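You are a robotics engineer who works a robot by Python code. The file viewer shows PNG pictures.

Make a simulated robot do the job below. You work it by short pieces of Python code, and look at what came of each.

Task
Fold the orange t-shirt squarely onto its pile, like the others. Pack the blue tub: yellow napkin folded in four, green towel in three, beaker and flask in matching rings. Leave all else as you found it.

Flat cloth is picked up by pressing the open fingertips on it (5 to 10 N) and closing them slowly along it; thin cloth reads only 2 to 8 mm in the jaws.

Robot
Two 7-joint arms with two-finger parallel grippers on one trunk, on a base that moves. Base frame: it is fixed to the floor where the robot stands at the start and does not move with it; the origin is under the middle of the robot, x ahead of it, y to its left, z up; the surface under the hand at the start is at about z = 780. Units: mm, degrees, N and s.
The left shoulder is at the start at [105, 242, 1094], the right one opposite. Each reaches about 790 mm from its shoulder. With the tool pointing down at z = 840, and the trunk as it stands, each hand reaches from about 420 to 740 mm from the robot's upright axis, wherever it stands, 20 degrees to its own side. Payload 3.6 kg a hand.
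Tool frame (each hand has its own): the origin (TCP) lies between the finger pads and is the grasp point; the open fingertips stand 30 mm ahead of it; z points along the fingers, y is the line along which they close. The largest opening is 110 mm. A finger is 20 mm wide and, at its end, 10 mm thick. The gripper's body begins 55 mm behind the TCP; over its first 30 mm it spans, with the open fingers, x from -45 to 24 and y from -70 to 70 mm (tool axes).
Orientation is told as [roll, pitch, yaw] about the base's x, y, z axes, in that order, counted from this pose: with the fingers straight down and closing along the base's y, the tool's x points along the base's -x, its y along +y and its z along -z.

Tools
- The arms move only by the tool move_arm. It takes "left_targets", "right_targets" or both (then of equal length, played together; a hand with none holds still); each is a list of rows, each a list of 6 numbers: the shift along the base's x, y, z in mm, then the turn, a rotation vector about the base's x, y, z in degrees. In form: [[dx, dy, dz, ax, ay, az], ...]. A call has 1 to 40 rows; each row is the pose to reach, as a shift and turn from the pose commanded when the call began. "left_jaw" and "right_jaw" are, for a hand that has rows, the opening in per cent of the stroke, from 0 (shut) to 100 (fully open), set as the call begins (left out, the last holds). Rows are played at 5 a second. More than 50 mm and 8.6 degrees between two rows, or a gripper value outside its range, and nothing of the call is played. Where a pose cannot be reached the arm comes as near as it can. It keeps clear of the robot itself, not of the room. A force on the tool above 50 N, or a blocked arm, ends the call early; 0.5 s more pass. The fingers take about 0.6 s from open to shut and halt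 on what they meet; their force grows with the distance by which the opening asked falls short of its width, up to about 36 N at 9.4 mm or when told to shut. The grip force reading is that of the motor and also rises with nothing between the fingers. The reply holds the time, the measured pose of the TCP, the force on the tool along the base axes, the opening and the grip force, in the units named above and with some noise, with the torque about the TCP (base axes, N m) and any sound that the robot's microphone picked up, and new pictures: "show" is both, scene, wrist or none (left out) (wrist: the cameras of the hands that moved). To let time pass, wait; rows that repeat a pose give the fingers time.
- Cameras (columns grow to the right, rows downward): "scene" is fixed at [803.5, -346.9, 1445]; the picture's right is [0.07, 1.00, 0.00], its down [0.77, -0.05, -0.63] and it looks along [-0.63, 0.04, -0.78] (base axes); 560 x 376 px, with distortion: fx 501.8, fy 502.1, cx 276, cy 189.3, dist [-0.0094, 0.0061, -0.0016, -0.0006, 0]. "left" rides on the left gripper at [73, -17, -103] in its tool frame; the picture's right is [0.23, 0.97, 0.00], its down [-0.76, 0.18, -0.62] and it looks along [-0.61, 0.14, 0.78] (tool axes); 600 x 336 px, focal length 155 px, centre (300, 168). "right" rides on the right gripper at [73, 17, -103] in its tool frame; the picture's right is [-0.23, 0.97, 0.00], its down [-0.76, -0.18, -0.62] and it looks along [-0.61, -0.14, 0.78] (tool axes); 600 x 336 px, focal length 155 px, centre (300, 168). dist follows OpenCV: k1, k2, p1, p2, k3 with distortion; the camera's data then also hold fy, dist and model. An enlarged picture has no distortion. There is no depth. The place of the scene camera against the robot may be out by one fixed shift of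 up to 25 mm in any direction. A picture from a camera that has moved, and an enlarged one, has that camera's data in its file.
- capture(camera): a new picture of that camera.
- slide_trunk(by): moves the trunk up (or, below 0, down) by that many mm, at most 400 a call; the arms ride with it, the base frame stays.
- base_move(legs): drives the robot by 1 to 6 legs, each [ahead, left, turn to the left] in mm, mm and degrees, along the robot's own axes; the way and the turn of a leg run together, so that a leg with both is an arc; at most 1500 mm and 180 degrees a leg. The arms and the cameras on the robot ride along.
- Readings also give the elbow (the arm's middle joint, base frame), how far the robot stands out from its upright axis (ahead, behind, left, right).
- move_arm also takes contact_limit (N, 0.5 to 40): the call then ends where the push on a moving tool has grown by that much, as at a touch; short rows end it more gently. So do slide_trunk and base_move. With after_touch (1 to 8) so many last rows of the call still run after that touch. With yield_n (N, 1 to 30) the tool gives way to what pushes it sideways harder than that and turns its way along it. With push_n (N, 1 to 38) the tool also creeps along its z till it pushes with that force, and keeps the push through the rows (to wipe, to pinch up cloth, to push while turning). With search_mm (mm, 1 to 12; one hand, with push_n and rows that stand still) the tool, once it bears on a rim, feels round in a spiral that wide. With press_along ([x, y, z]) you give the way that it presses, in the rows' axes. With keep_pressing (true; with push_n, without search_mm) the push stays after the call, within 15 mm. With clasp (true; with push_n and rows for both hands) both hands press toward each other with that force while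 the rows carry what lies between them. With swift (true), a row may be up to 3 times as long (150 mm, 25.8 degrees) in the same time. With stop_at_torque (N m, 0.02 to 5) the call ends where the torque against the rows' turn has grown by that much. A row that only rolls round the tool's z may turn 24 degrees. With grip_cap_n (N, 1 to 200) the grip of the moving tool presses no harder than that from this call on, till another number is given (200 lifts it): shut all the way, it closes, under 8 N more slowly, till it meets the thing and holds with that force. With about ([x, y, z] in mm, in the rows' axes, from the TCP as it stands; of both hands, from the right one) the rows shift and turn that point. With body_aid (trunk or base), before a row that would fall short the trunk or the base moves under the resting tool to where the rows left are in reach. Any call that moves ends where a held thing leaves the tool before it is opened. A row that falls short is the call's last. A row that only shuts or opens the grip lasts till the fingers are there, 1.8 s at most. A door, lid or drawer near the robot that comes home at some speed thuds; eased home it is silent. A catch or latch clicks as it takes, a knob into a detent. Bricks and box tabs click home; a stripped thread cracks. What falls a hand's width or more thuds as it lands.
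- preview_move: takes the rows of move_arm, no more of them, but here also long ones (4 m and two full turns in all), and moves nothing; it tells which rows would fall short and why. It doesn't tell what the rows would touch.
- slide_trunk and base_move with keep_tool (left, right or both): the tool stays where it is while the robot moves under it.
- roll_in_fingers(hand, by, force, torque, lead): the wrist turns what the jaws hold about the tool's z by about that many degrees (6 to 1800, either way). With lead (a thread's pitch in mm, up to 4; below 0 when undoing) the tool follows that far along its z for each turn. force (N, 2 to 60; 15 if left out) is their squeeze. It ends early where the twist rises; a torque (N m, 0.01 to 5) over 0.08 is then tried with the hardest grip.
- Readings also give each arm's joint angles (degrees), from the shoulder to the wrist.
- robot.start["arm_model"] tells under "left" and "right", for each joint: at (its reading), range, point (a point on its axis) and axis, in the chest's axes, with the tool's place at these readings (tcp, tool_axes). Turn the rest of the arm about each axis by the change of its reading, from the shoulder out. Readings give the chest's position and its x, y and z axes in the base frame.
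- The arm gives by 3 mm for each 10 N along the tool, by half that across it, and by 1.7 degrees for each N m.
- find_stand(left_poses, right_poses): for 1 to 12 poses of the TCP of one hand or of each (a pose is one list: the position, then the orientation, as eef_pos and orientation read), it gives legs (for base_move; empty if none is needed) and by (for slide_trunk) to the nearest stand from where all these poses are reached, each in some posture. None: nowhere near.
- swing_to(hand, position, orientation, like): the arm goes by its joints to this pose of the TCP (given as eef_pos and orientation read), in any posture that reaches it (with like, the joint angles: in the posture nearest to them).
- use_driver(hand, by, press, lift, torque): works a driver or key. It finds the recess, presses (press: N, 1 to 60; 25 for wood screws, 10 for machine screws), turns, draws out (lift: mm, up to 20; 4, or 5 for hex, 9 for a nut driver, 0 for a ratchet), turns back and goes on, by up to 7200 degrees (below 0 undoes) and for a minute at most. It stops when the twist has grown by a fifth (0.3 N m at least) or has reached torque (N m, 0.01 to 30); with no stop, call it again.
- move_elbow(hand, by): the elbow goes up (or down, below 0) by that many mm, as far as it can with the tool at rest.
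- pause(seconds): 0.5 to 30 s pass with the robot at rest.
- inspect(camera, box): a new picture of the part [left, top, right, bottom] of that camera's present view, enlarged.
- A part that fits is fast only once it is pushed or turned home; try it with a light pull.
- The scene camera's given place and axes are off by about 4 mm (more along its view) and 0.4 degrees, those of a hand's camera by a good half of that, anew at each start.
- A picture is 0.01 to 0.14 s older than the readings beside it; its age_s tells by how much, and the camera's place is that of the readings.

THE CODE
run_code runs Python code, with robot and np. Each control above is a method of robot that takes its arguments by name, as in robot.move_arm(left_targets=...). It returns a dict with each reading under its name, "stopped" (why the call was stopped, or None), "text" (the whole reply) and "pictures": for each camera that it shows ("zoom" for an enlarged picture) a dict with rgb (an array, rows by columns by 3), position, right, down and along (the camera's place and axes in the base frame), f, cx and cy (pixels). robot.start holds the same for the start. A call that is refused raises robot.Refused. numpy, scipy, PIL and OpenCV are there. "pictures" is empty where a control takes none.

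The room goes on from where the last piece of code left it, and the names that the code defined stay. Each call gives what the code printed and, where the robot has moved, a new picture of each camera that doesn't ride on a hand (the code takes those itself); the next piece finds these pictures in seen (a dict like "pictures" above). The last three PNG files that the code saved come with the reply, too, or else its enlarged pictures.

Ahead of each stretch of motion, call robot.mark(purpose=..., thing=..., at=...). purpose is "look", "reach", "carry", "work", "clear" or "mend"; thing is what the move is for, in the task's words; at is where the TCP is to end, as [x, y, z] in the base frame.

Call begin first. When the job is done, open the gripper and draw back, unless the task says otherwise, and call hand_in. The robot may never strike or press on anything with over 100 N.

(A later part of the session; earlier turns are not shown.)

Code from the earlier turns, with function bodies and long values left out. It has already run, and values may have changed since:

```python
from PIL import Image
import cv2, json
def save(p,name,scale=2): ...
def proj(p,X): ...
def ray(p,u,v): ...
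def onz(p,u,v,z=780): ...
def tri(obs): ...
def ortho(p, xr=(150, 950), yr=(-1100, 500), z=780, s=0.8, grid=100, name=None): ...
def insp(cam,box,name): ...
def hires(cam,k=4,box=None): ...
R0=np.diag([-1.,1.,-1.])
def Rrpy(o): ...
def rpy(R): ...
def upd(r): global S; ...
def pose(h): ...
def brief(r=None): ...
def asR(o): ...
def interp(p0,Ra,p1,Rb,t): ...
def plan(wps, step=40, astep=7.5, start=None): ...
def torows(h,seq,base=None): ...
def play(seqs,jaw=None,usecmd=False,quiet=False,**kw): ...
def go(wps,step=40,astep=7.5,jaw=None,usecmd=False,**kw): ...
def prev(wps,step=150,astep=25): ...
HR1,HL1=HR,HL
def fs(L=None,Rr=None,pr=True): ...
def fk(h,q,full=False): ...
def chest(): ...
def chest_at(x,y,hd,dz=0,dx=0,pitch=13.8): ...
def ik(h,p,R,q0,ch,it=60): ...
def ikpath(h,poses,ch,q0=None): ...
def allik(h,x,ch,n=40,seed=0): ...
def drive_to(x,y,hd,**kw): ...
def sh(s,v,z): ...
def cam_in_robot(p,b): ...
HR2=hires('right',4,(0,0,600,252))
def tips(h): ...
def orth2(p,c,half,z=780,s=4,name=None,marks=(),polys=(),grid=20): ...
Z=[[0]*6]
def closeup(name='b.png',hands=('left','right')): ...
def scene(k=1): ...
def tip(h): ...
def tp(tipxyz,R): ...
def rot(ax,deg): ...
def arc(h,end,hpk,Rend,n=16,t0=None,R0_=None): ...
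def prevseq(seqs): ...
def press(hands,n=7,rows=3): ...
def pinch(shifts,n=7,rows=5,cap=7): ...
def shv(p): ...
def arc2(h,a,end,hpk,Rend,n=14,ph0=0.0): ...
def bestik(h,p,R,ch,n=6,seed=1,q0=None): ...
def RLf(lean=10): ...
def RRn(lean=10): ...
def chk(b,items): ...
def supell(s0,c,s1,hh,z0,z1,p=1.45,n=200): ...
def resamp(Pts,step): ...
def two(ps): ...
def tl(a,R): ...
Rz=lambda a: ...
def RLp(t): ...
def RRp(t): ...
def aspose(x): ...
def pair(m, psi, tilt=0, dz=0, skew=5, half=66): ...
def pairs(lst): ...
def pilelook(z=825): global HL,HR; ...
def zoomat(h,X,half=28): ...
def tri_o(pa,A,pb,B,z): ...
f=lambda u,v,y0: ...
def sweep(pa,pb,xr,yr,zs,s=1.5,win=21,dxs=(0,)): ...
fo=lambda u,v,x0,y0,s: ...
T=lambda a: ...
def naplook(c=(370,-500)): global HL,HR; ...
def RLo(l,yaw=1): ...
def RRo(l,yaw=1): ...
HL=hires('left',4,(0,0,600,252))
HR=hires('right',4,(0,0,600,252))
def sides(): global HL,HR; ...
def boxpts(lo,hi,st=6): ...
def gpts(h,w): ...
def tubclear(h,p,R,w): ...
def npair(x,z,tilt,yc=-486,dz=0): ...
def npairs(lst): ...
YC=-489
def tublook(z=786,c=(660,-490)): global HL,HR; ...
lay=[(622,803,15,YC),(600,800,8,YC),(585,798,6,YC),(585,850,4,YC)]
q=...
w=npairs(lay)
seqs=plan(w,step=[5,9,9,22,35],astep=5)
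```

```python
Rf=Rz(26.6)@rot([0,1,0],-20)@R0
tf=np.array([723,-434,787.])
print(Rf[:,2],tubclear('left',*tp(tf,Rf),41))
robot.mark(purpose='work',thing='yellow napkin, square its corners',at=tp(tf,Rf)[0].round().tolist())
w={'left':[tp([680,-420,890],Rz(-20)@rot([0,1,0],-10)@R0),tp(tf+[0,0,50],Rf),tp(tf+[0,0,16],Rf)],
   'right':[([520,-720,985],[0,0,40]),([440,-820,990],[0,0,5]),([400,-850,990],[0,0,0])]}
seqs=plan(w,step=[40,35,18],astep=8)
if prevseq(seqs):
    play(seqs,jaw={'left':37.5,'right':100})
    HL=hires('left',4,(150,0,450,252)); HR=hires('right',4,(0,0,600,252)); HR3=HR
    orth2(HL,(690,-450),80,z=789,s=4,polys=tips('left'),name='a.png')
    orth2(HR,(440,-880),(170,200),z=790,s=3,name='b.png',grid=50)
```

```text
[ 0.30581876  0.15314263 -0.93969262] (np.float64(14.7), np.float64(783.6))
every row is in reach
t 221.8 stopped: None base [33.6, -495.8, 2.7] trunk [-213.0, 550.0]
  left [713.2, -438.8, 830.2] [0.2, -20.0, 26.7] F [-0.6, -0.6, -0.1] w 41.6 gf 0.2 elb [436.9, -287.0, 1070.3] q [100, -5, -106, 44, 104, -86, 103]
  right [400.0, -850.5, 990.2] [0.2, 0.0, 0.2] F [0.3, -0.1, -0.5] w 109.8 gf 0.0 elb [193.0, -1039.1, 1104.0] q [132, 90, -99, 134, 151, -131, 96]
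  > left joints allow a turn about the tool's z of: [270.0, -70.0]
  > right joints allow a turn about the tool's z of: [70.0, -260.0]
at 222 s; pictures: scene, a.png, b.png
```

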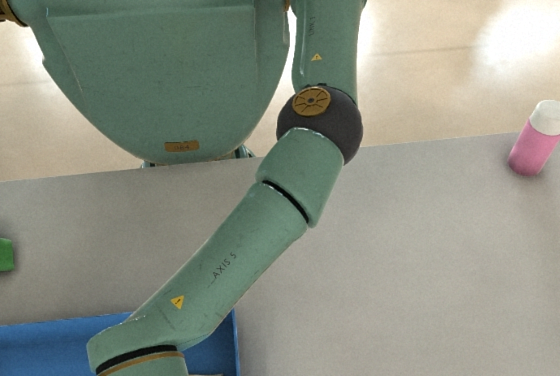

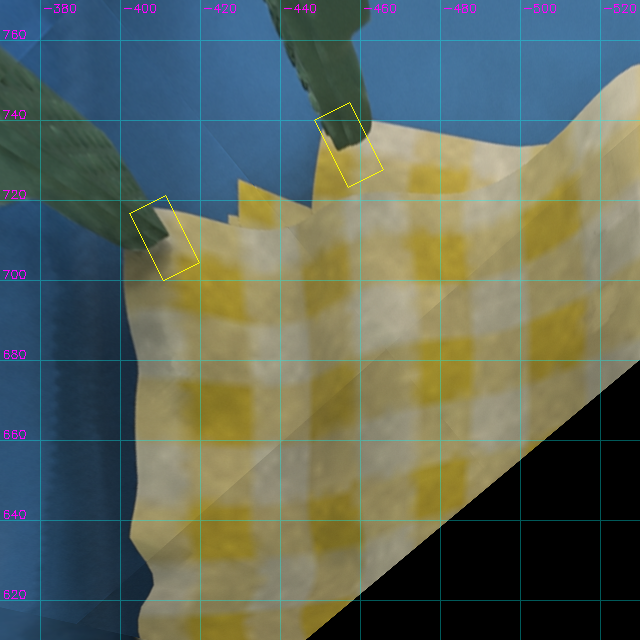

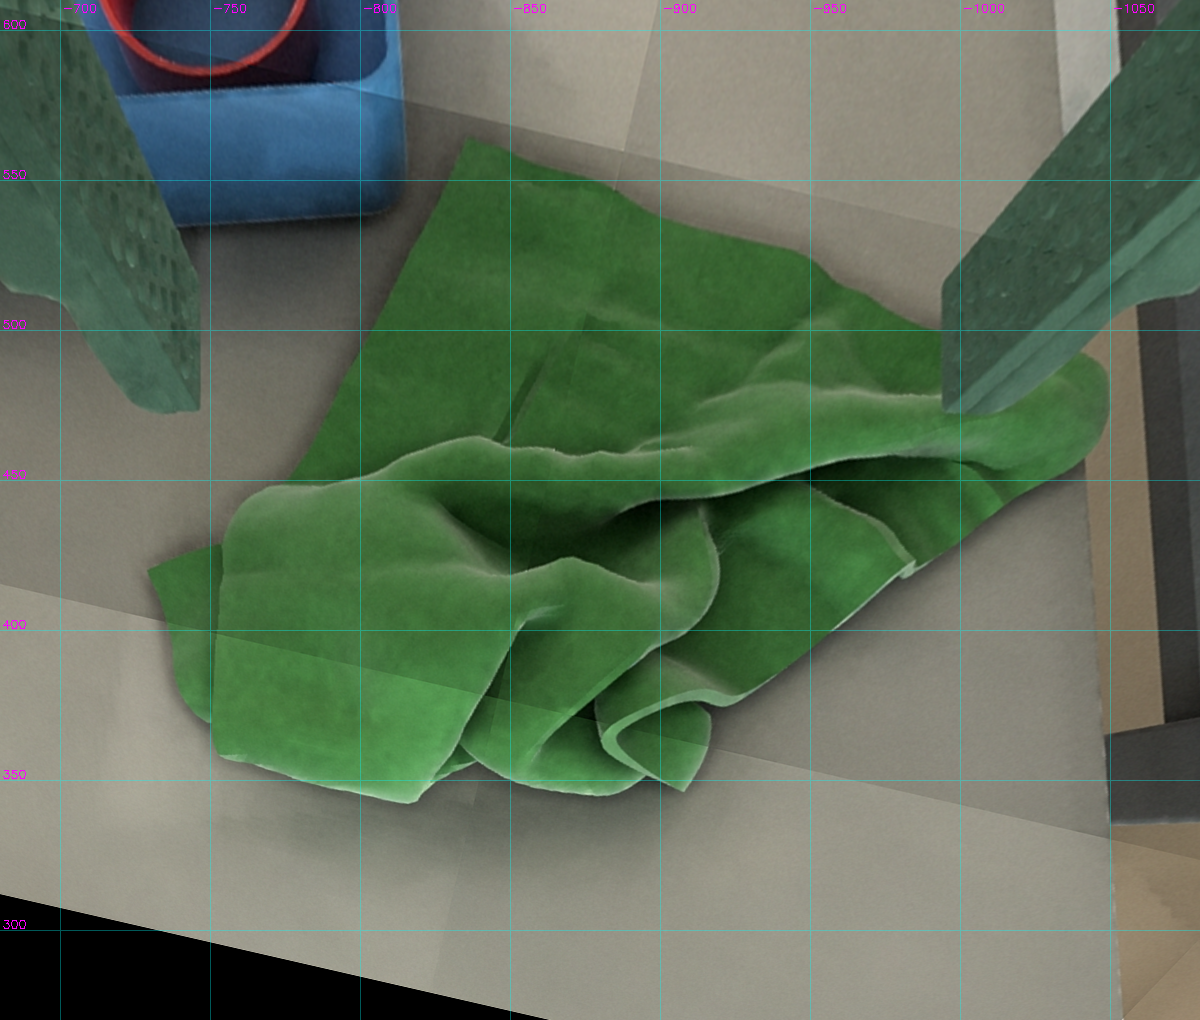

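```python
go({'left':[tp(tf+[2,0,3],Rf)]},step=8,quiet=True,grip_cap_n=7.5)
r=upd(robot.move_arm(left_targets=Z*3,push_n=5,press_along=[0,0,-1])); brief(r)
r=upd(robot.move_arm(left_targets=Z*2,push_n=5,press_along=[0,0,-1],left_jaw=11)); brief(r)
closeup('c.png',('left',))
go({'left':[tp(tf+[2,0,45],Rf),tp([690,-455,905],Rz(15)@rot([0,1,0],-12)@R0)]},step=[15,35],grip_cap_n=200,quiet=True)
HL=hires('left',4,(150,0,450,252))
orth2(HL,(670,-470),100,z=790,s=4,name='a.png')
Image.fromarray(HL['rgb'][0:800,700:1700][::-1,::-1]).save('b.png')
```

```text
t 223.3 stopped: None base [33.6, -495.8, 2.7] trunk [-213.0, 550.0]
  left [715.5, -438.8, 818.1] [0.2, -20.1, 26.7] F [0.6, 0.1, 5.7] w 41.4 gf 0.1 elb [435.1, -294.2, 1059.9] q [99, -6, -106, 41, 102, -84, 101]
  right [399.9, -850.6, 989.8] [0.2, 0.1, 0.2] F [0.3, -0.1, -0.5] w 109.8 gf 0.1 elb [192.9, -1039.0, 1105.0] q [132, 90, -99, 134, 151, -131, 95]
  > left joints allow a turn about the tool's z of: [270.0, -70.0]
t 226.3 stopped: None base [33.6, -495.8, 2.7] trunk [-213.0, 550.0]
  left [715.5, -438.8, 818.0] [0.0, -20.1, 26.4] F [-1.1, 0.1, 5.5] w 10.6 gf 1.1 elb [436.0, -292.0, 1060.1] q [98, -6, -105, 41, 102, -84, 101]
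  right [399.9, -850.5, 990.0] [0.2, 0.0, 0.2] F [0.1, -0.3, -0.6] w 109.8 gf 0.1 elb [192.9, -1039.0, 1105.0] q [132, 90, -99, 134, 151, -131, 95]
  > left joints allow a turn about the tool's z of: [270.0, -70.0]
at 228 s; pictures: scene, c.png, a.png, b.png
```

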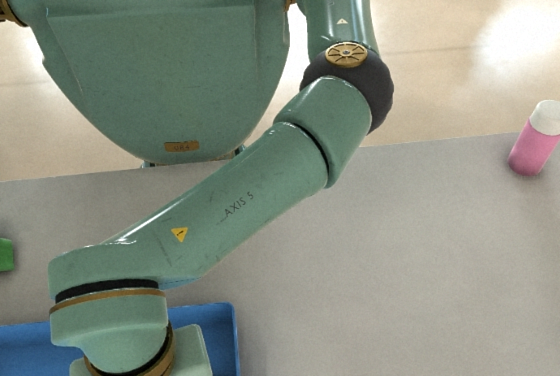

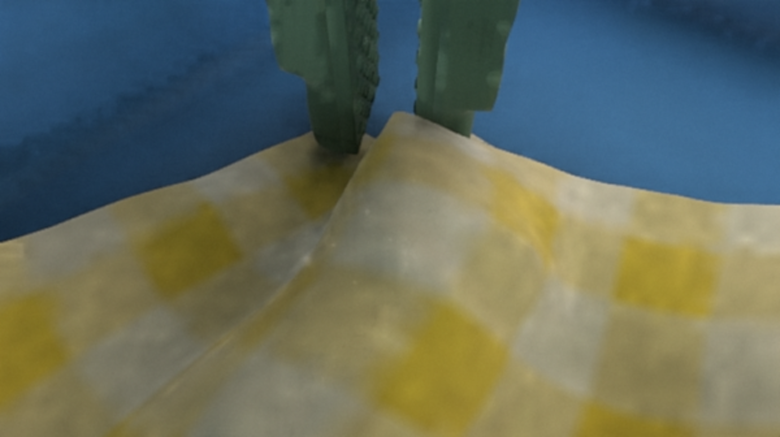

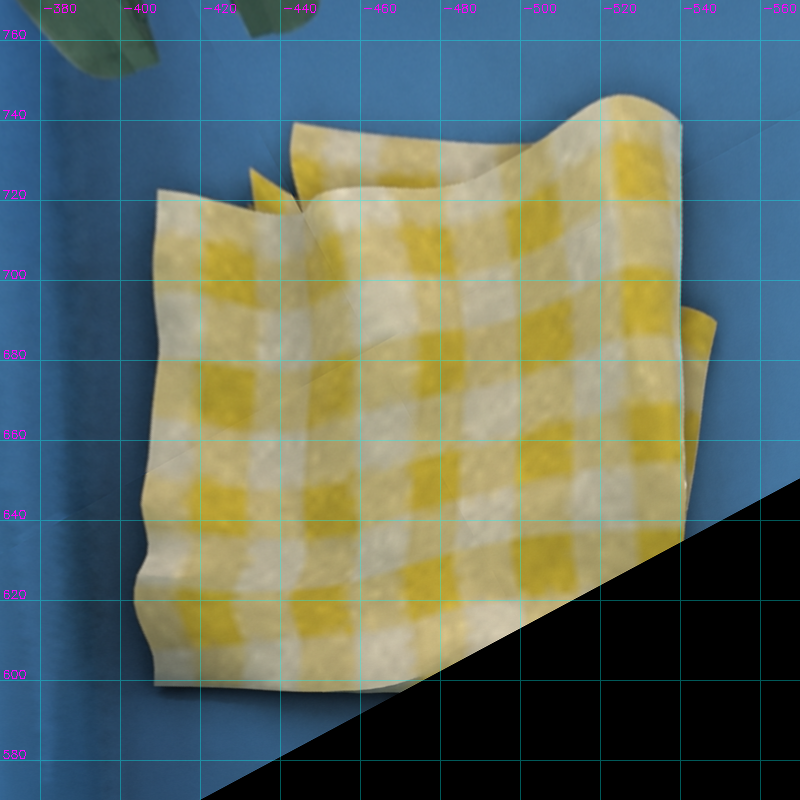

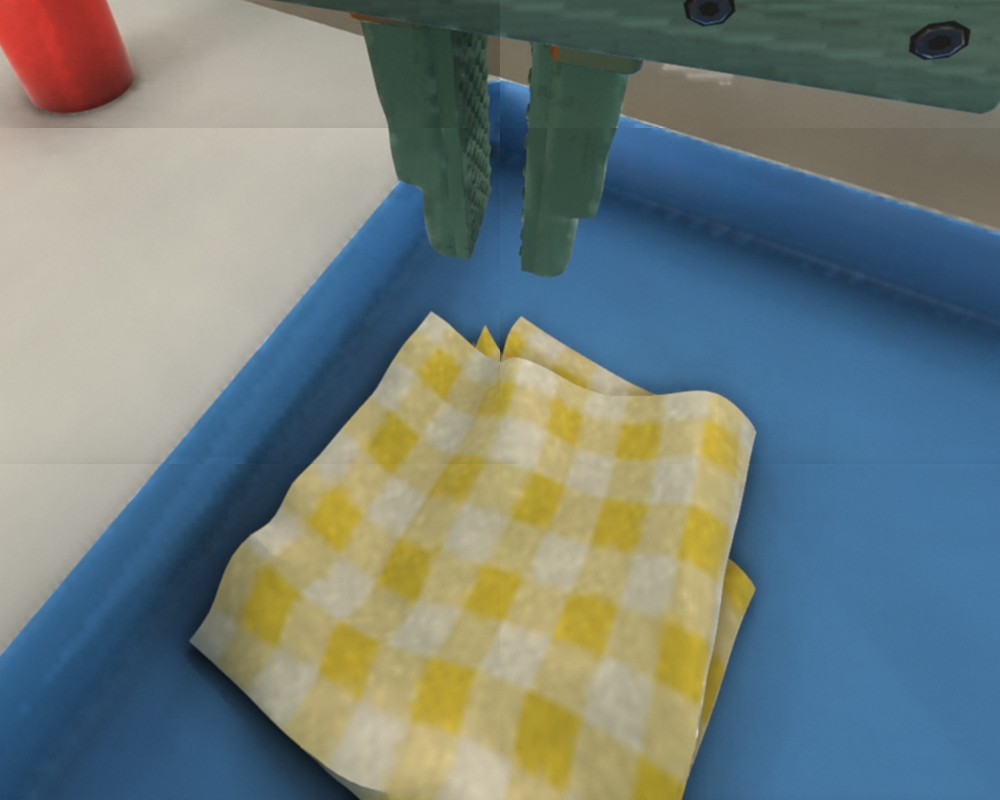

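```python
H6=hires('right',6,(150,20,450,188))
Image.fromarray(H6['rgb'][150:1080,1000:2500][::-1,::-1]).save('a.png')
def crop(p,X,hw,hh,out):
    (u,v),_=proj(p,X); u=int(u);v=int(v)
    im=p['rgb'][max(0,v-hh):v+hh,max(0,u-hw):u+hw][::-1,::-1]
    return cv2.resize(im,out,interpolation=cv2.INTER_CUBIC)
Image.fromarray(np.hstack([crop(HR2,[440,-890,800],240,220,(800,733)),crop(HR1,[440,-890,800],240,220,(800,733))])).save('b.png')
```

```text
at 228 s; pictures: a.png, b.png
```

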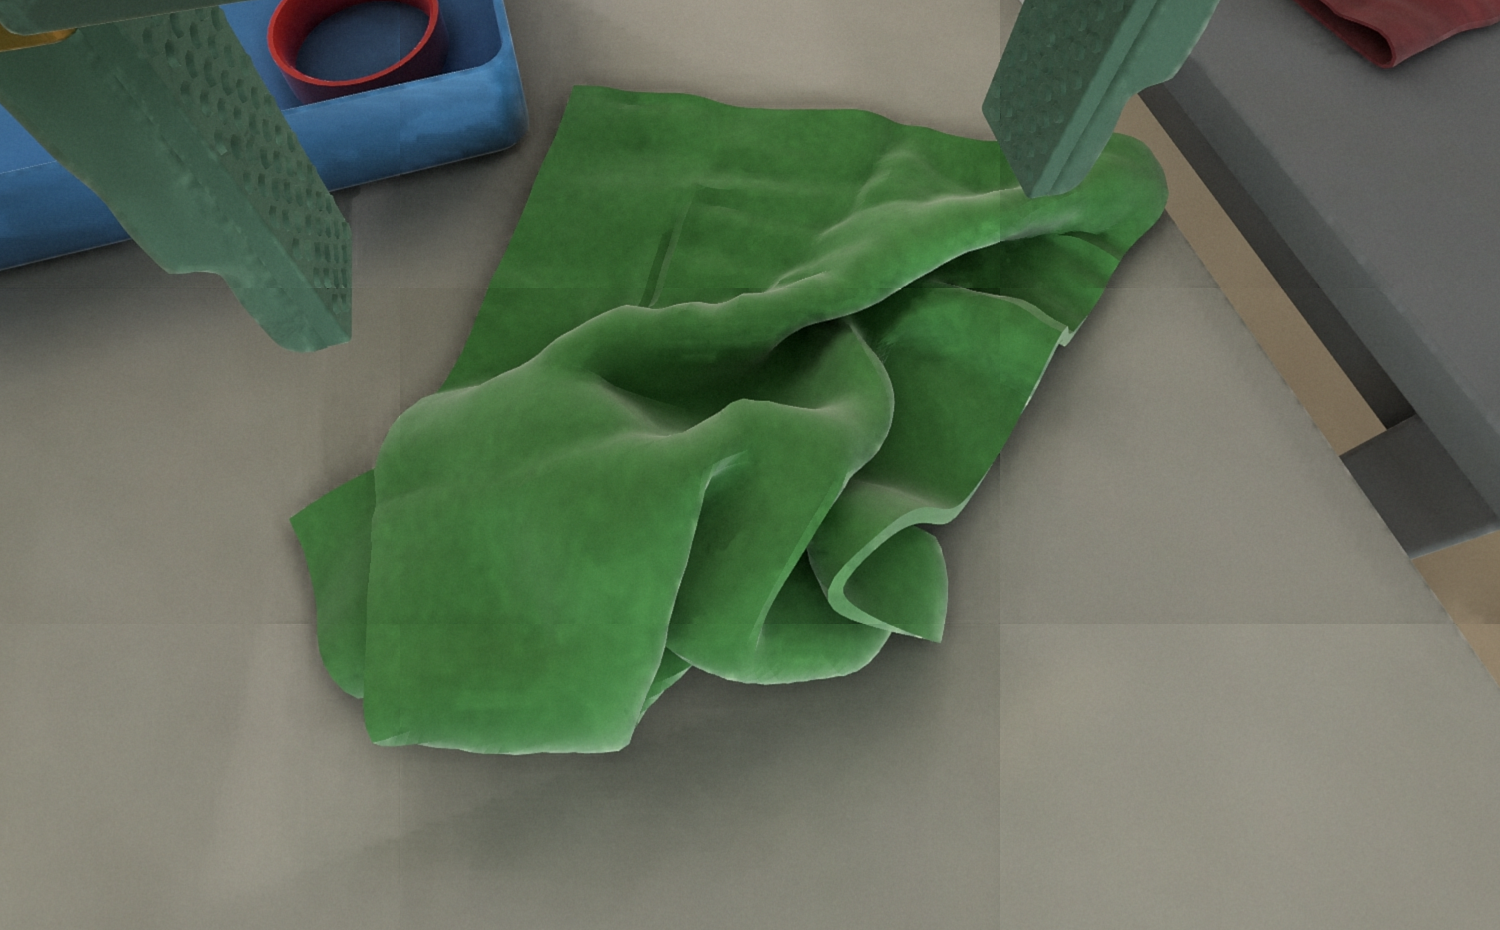

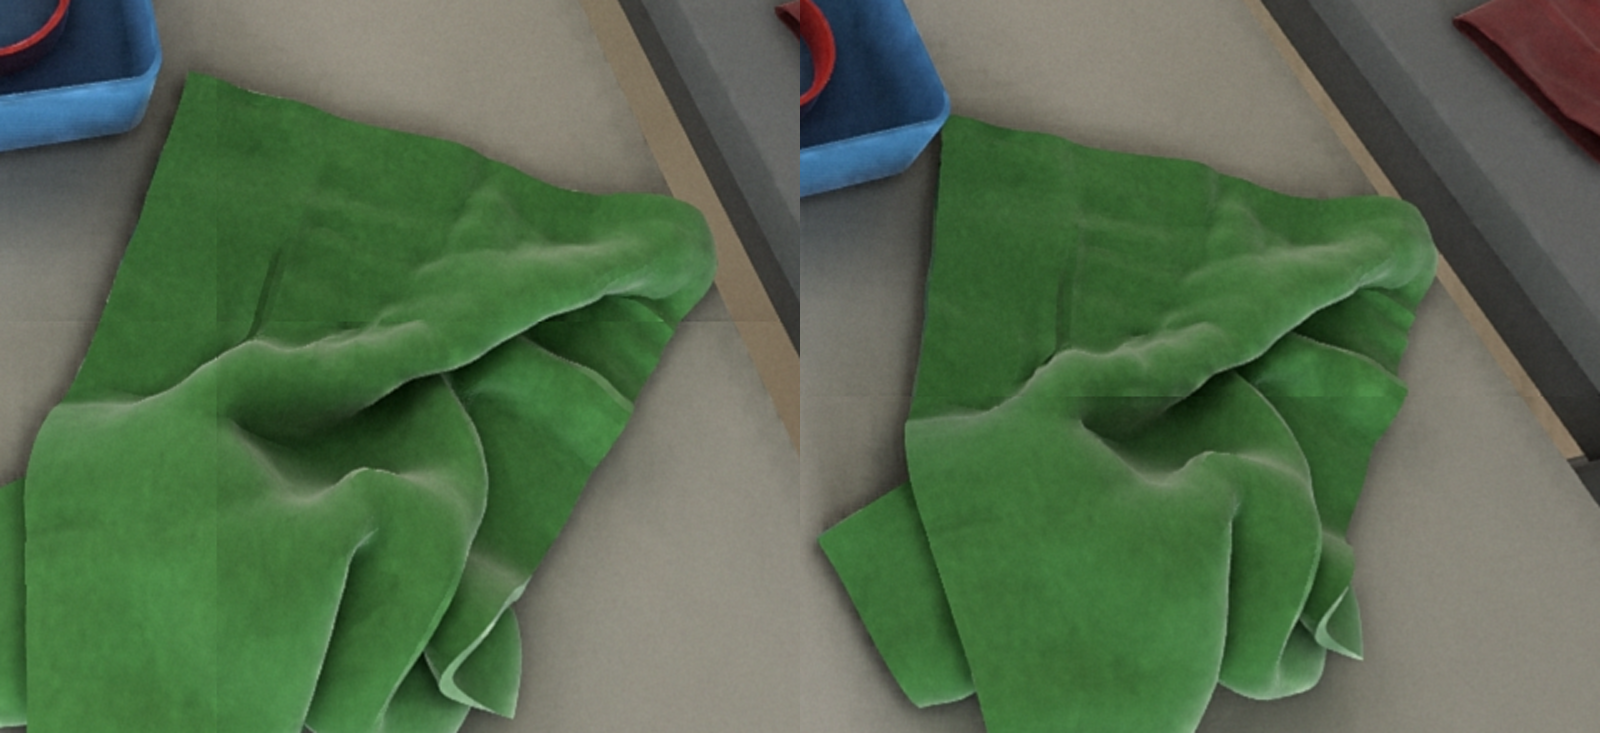

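```python
robot.mark(purpose='reach',thing='green towel, two corners of its short edge',at=[372,-755,830])
eB=np.array([-0.889,0.458,0]); nB=np.array([-0.458,-0.889,0]); C1=np.array([563,-836,0.])
RC1=Rrpy([0,0,152.7])
tC1=C1+30*eB+(16+25)*nB+[0,0,788]
print(tC1,tubclear('right',*tp(tC1,RC1),50))
RC4=rot([1,0,0],-45)@Rrpy([0,0,0]); print(RC4[:,2])
chk((45,-645,10),[('left',tp([372,-770,810],RC4)),('right',tp(tC1,RC1))])
drive_to(42,-645,10)
w={'left':[tp([500,-620,930],rot([1,0,0],-22)@R0),tp([376,-700,868],RC4)],
   'right':[([500,-900,960],[0,0,80]),tp(tC1+[0,0,75],RC1)]}
seqs=plan(w,step=45,astep=8)
prevseq(seqs)
```

```text
[ 517.552 -858.709  788.   ] (np.float64(1.4), np.float64(788.0))
[ 0.         -0.70710678 -0.70710678]
(45, -645, 10) 
    left [372.0, -749.0, 831.0] err 0 0 q [77, 9, -93, 116, 73, -59, 115] el [380, -325, 953]
    right [518.0, -859.0, 818.0] err 0 0 q [101, 66, -105, 123, 107, -91, -57] el [391, -1109, 1080]
t 229.9 stopped: None base [42.9, -638.9, 10.1] trunk [-213.0, 550.0]
  left [682.5, -521.5, 932.5] [0.2, -11.8, 22.4] F [-0.3, -0.5, -0.6] w 10.4 gf 0.1 elb [416.0, -361.0, 1121.0] q [109, -1, -95, 52, 118, -101, 98]
  right [450.2, -947.8, 989.5] [0.2, 0.1, 7.4] F [0.0, -0.3, -0.4] w 109.8 gf 0.1 elb [269.0, -1160.0, 1105.1] q [132, 90, -99, 134, 151, -131, 95]
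every row is in reach
at 230 s; pictures: scene
```

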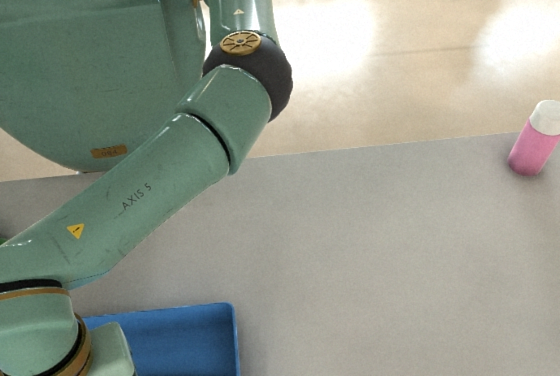

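```python
play(seqs,jaw={'left':36,'right':45})
HL=hires('left',4,(0,0,600,252)); HR=hires('right',4,(0,0,600,252)); HL4,HR4=HL,HR
Image.fromarray(HL['rgb'][100:900,600:1900][::-1,::-1]).save('a.png')
orth2(HR,(500,-860),(110,130),z=788,s=3.5,polys=tips('right'),name='b.png')
```

```text
t 234.5 stopped: None base [42.8, -639.0, 10.1] trunk [-213.0, 550.0]
  left [375.8, -679.0, 889.2] [-44.9, 0.0, 0.2] F [-0.5, 0.0, 0.0] w 39.5 gf 0.0 elb [369.9, -258.0, 985.1] q [82, 19, -86, 126, 85, -64, 113]
  right [518.0, -858.6, 892.7] [0.0, -0.1, 152.8] F [0.4, -0.4, -0.6] w 49.6 gf 0.1 elb [374.1, -1110.0, 1091.2] q [102, 69, -90, 125, 123, -108, -52]
  > left joints allow a turn about the tool's z of: [360.0, -60.0]
  > right joints allow a turn about the tool's z of: [230.0, -120.0]
at 235 s; pictures: scene, a.png, b.png
```

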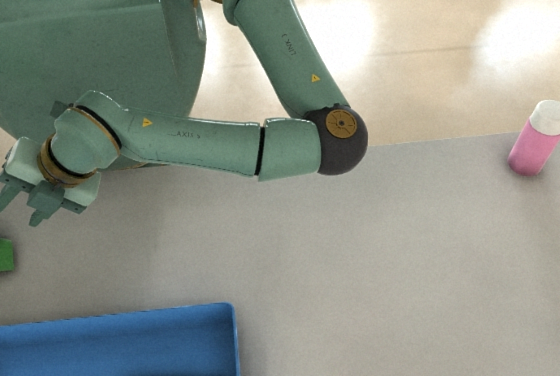

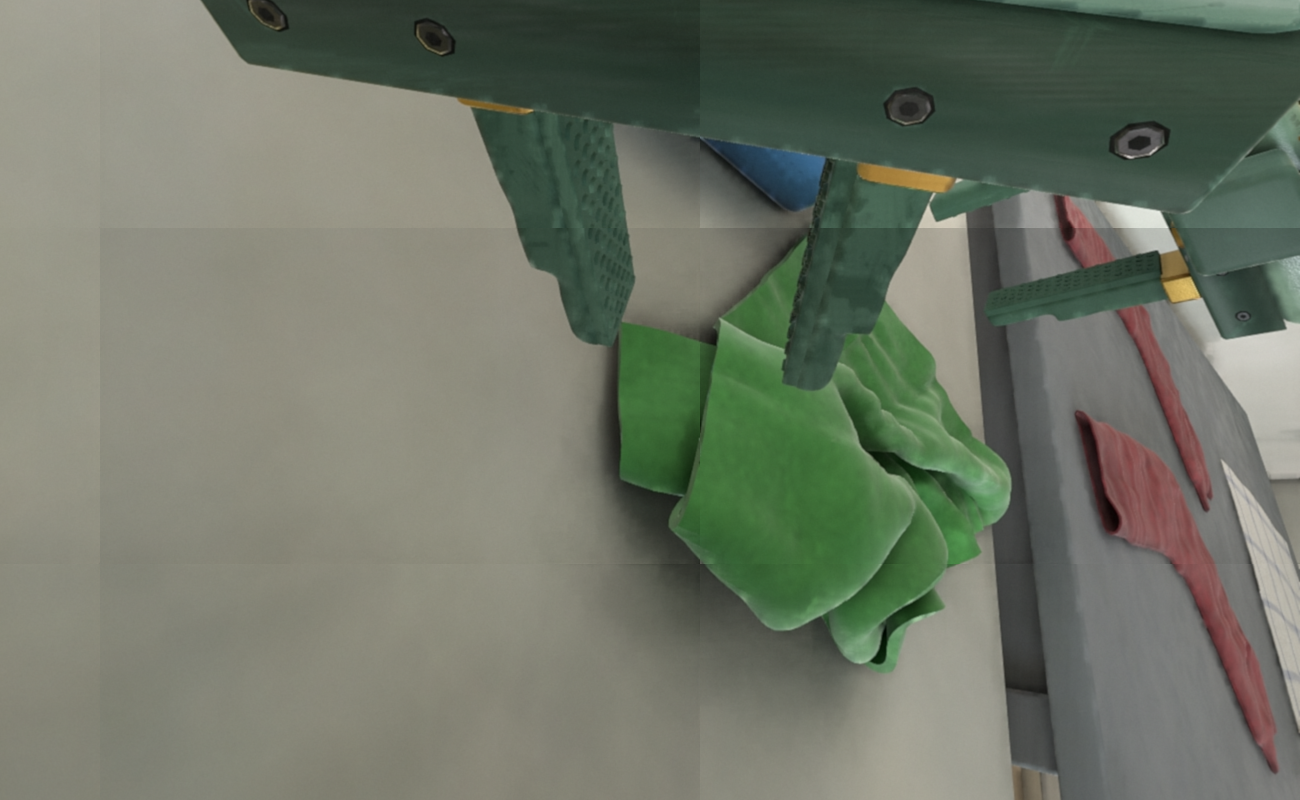

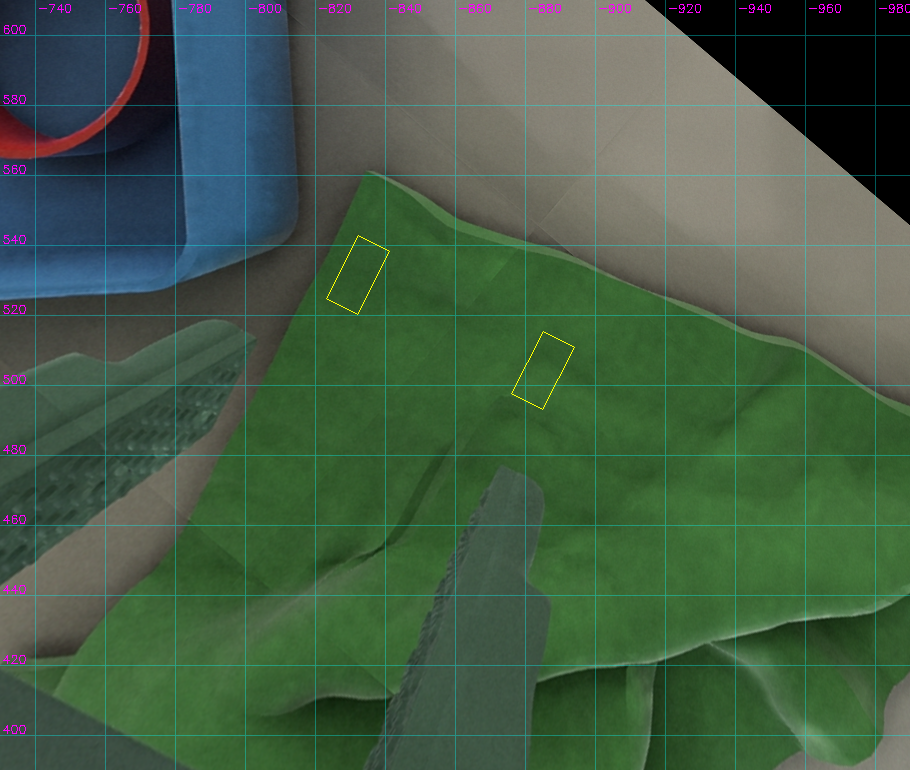

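```python
za=zoomat('left',[375,-755,805],20); zb=zoomat('left',[360,-860,800],24)
enh=lambda im: np.clip(255*(im/255.)**0.7,0,255).astype('u1')
Image.fromarray(enh(np.vstack([za['rgb'][::-1,::-1],zb['rgb'][::-1,::-1]]))).resize((1100,1232),Image.LANCZOS).save('a.png')
Image.fromarray(enh(HR4['rgb'][300:1000,700:1900][::-1,::-1])).save('b.png')
zs=insp('scene',[0,215,60,290],'c.png')
```

```text
at 235 s; pictures: a.png, b.png, c.png
```

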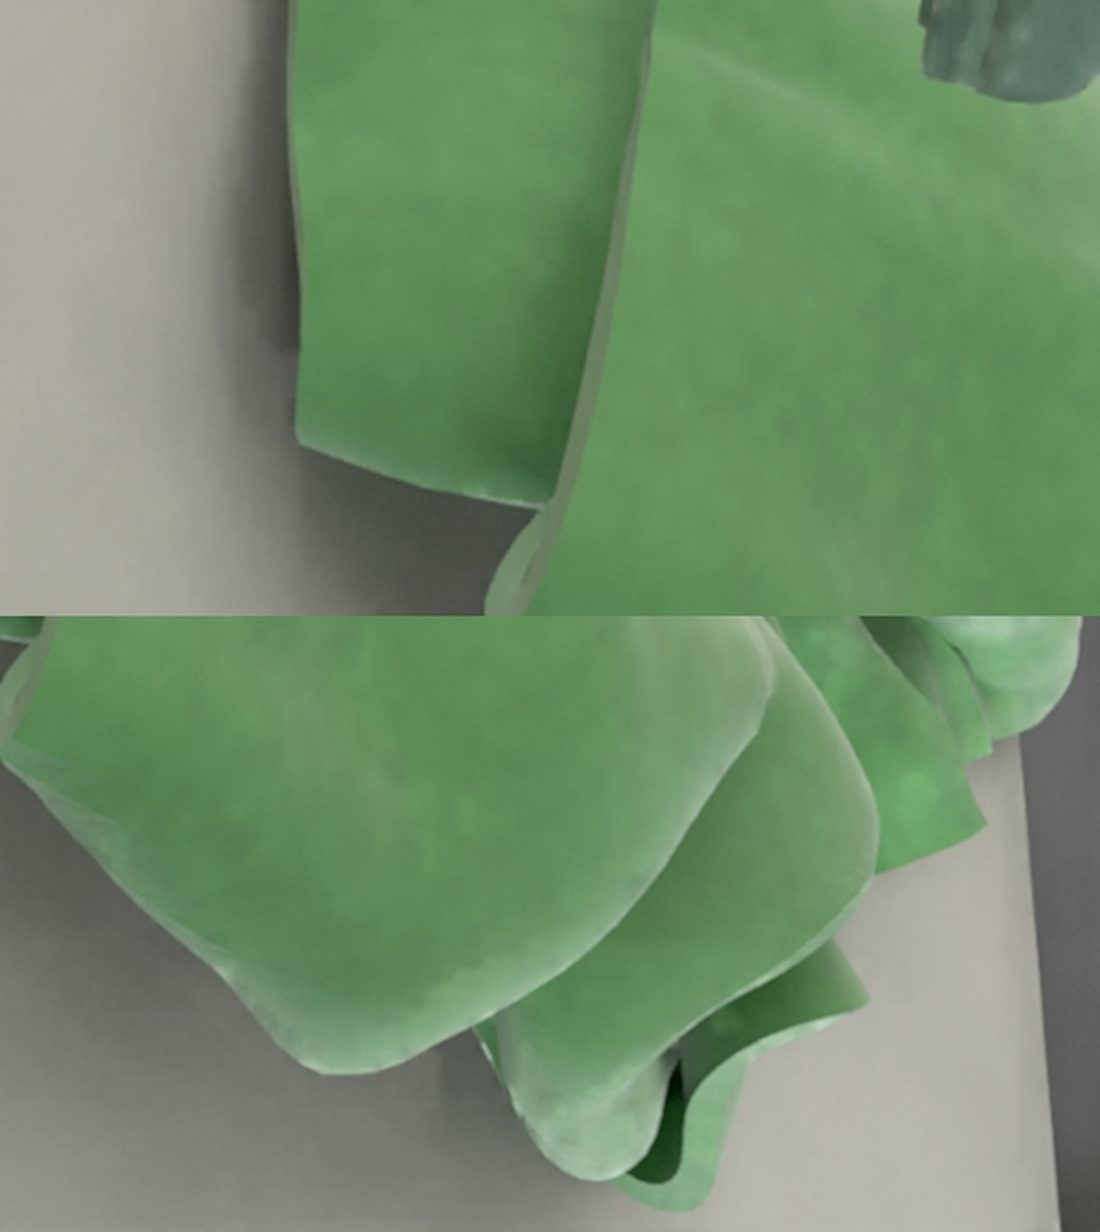

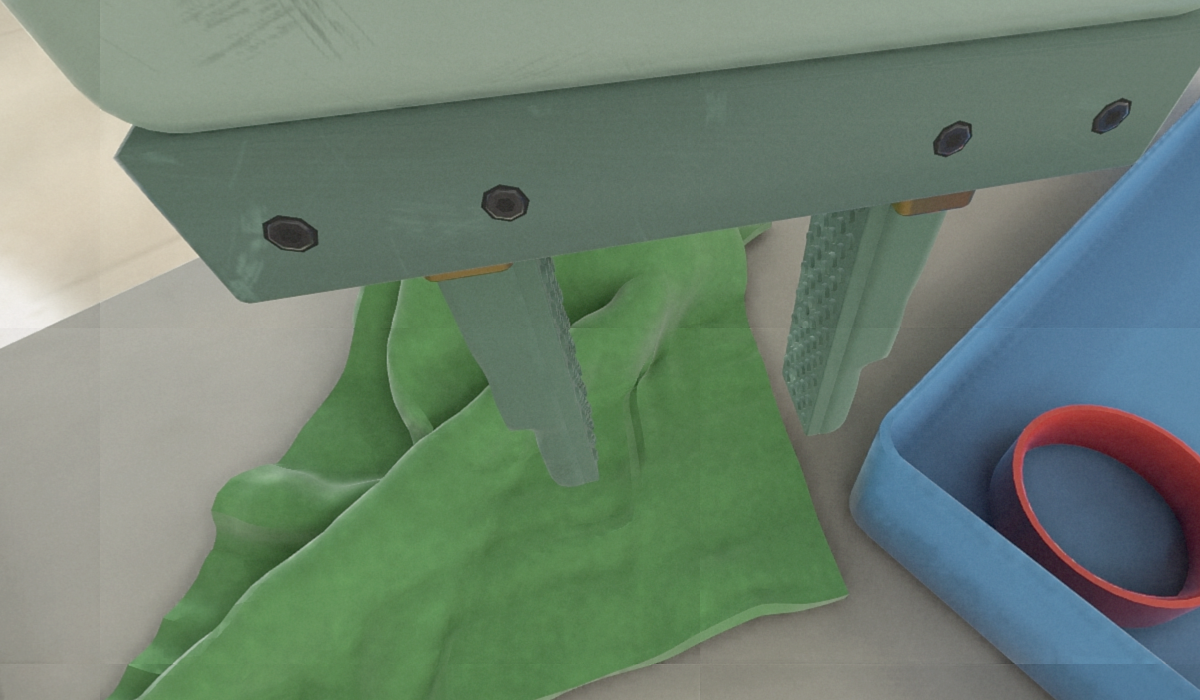

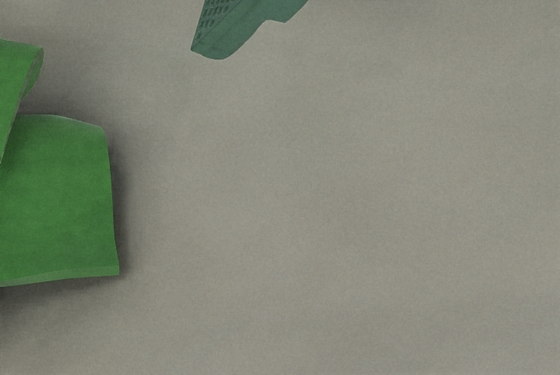

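```python
za=zoomat('right',[460,-1000,800],50); zb=zoomat('left',[440,-990,800],22)
Image.fromarray(enh(np.vstack([za['rgb'][::-1,::-1],zb['rgb'][::-1,::-1]]))).resize((1100,1232),Image.LANCZOS).save('a.png')
# raised corner of the tongue
pa=HL4; ua=(600+1300-1-621,100+800-1-322)
pb=H6; ub=(1000+1500-1-291,150+930-1-519)
print('C3',tri([(pa,*ua),(pb,*ub),(HR2,*proj(HR2,[*fo(788,724,900,-200,1.5),780])[0])]))
print('tongue fold',tri([(pa,600+1300-1-621,100+800-1-479),(HR1,*proj(HR1,[*fo(977,747,900,-50,1.4),780])[0]),(HR0_:=HR2,*proj(HR2,[*fo(816,799,900,-200,1.5),780])[0])]))
print('flap fold',tri([(pa,600+1300-1-672,100+800-1-525),(pb,1000+1500-1-374,150+930-1-742)]))
print('flap far',tri([(pa,600+1300-1-721,100+800-1-320),(HR1,*proj(HR1,[*fo(1011,636,900,-50,1.4),780])[0])]))
```

```text
C3 (array([ 417.949814  , -726.79288384,  782.22004616]), [array([-2.,  9.]), array([ -0.5, -14.6]), array([-2.7,  2.2])])
tongue fold (array([ 365.04510993, -746.42467363,  783.1591907 ]), [array([ 0.7, 13.6]), array([-0.4, -3.9]), array([-5.1, -5.5])])
flap fold (array([ 352.85865302, -757.81351668,  805.18118285]), [array([-3. , 13.4]), array([ -3.4, -18.7])])
flap far (array([ 444.06441833, -773.09841069,  783.20874803]), [array([3.1, 4.5]), array([-3.8, -1.5])])
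at 235 s; pictures: a.png
```

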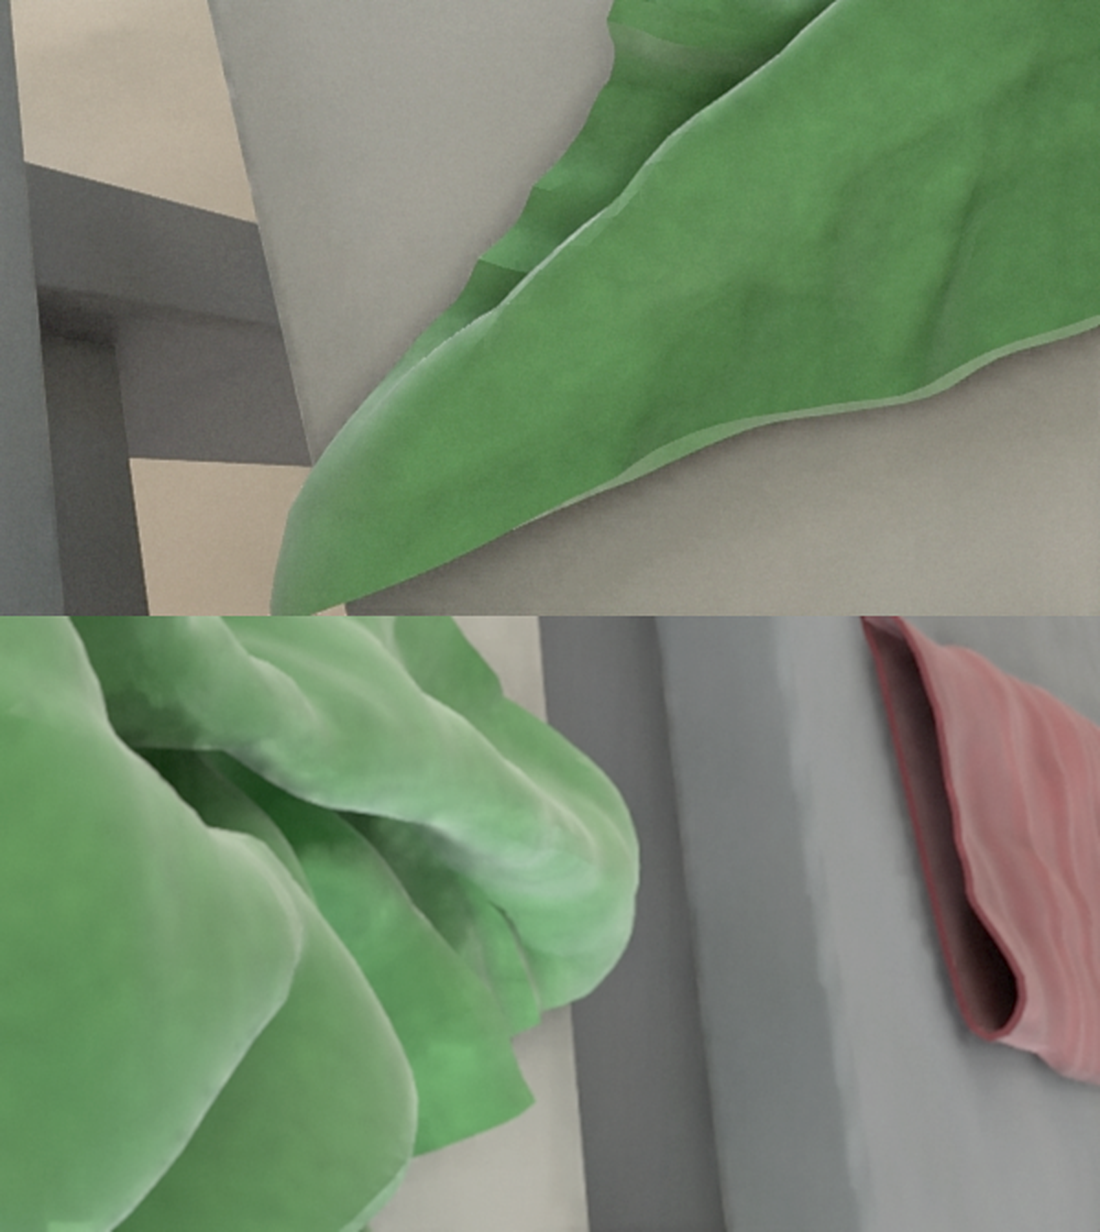

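```python
tC1=np.array([561,-835,0])+34*eB+(16+25)*nB+[0,0,794]
print(tC1,tubclear('right',*tp(tC1-[0,0,6],RC1),50))
go({'right':[tp(tC1+[0,0,30],RC1),tp(tC1,RC1)]},step=[22,15],quiet=True,grip_cap_n=7.9)
brief(press(['right'],7))
pinch({'right':[0,0]},n=7,rows=3,cap=7.9)
closeup('a.png',('right',))
```

```text
[ 511.996 -855.877  794.   ] (np.float64(1.4), np.float64(788.0))
t 237.0 stopped: None base [42.8, -639.0, 10.1] trunk [-213.0, 550.0]
  left [375.7, -678.9, 889.4] [-44.9, 0.0, 0.2] F [-0.6, -0.1, -0.1] w 39.5 gf 0.1 elb [370.2, -258.0, 986.1] q [82, 19, -86, 126, 85, -64, 113]
  right [511.5, -855.4, 817.6] [0.0, 0.0, 152.6] F [-0.9, -0.7, 3.0] w 49.6 gf 0.0 elb [377.0, -1105.1, 1065.1] q [92, 67, -95, 124, 107, -96, -56]
  > right joints allow a turn about the tool's z of: [230.0, -120.0]
t 240.9 stopped: None base [42.8, -639.0, 10.1] trunk [-213.0, 550.0]
  left [375.5, -678.8, 889.5] [-44.9, 0.0, 0.2] F [-0.7, -0.1, -0.1] w 39.5 gf 0.0 elb [370.2, -258.0, 986.1] q [82, 19, -86, 126, 85, -64, 113]
  right [511.2, -855.4, 817.1] [-0.1, 0.2, 152.8] F [-1.3, -1.1, 7.4] w 5.1 gf 8.0 elb [375.9, -1106.0, 1063.9] q [92, 68, -94, 124, 106, -96, -56]
  > right joints allow a turn about the tool's z of: [230.0, -120.0]
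at 241 s; pictures: scene, a.png
```

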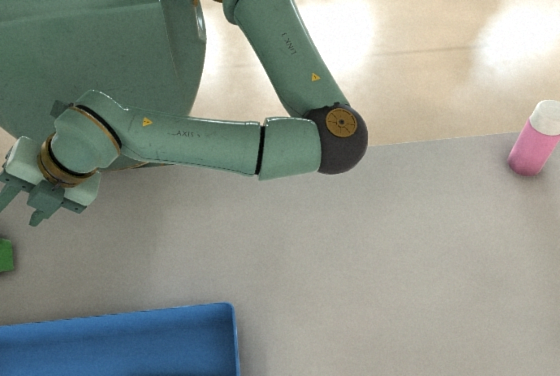

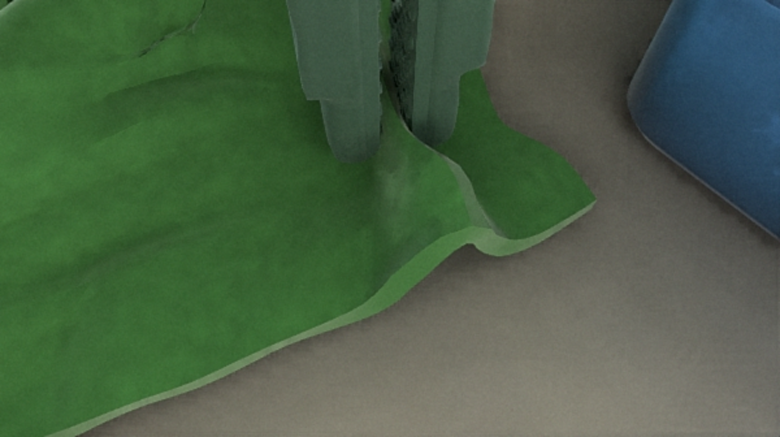

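```python
robot.mark(purpose='work',thing='green towel, lift it open',at=[440,-760,1170])
RT=lambda t,yaw=184: Rz(yaw-180)@rot([0,1,0],-t)@Rrpy([0,0,180])
RLw=Rz(15)@rot([1,0,0],-65)@R0
w={'right':[tp([500,-852,860],RC1),tp([465,-810,1000],RT(8,165)),tp([455,-770,1150],RT(25,180))],
   'left':[tp([370,-660,880],rot([1,0,0],-50)@R0),tp([360,-600,905],Rz(8)@rot([1,0,0],-58)@R0),tp([365,-570,925],RLw)]}
seqs=plan(w,step=[20,32,32],astep=6)
def both(name='b.png'):
    global HL,HR
    HL=hires('left',4,(0,0,600,252)); HR=hires('right',4,(0,0,600,252))
    Image.fromarray(enh(np.vstack([HL['rgb'][0:900,300:2100][::-1,::-1],HR['rgb'][0:900,300:2100][::-1,::-1]]))).resize((1260,1260),Image.LANCZOS).save(name)
if prevseq(seqs):
    play(seqs,grip_cap_n=30,jaw={'left':70}); both()
```

```text
left hand would fall short: row 10, 11, 12, 13, 14 (row 10: joint 4 at its end (1 is at the shoulder); short by 3.0 mm and 1.0 degrees; the last pose is in reach with the trunk moved by 50.0 mm; with body_aid the robot looks for a place from which the rows are in reach)
at 241 s; pictures: scene
```

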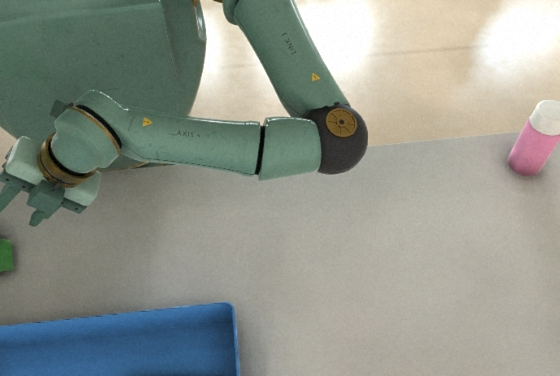

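```python
RLw=rot([1,0,0],-65)@R0
w={'right':[tp([500,-852,860],RC1),tp([468,-815,1000],RT(8,165)),tp([465,-780,1150],RT(25,180))],
   'left':[tp([385,-665,880],rot([1,0,0],-50)@R0),tp([410,-605,905],rot([1,0,0],-58)@R0),tp([425,-575,925],RLw)]}
seqs=plan(w,step=[20,32,32],astep=6)
if prevseq(seqs):
    play(seqs,grip_cap_n=30,jaw={'left':70}); both()
```

```text
every row is in reach
t 244.3 stopped: None base [42.9, -639.0, 10.1] trunk [-213.0, 550.0]
  left [425.6, -547.1, 937.4] [-65.0, -0.1, -0.1] F [-0.2, -0.1, -0.1] w 77.5 gf 0.0 elb [263.0, -138.2, 980.9] q [71, 48, -68, 125, 123, -52, 61]
  right [452.7, -780.2, 1174.8] [-0.2, 24.9, 179.7] F [-0.1, -0.4, -0.7] w 4.2 gf 35.5 elb [377.1, -1053.9, 1252.1] q [148, 51, -81, 127, 164, -134, -42]
  > left joints allow a turn about the tool's z of: [290.0, -150.0]
  > right joints allow a turn about the tool's z of: [230.0, -130.0]
at 246 s; pictures: scene, b.png
```

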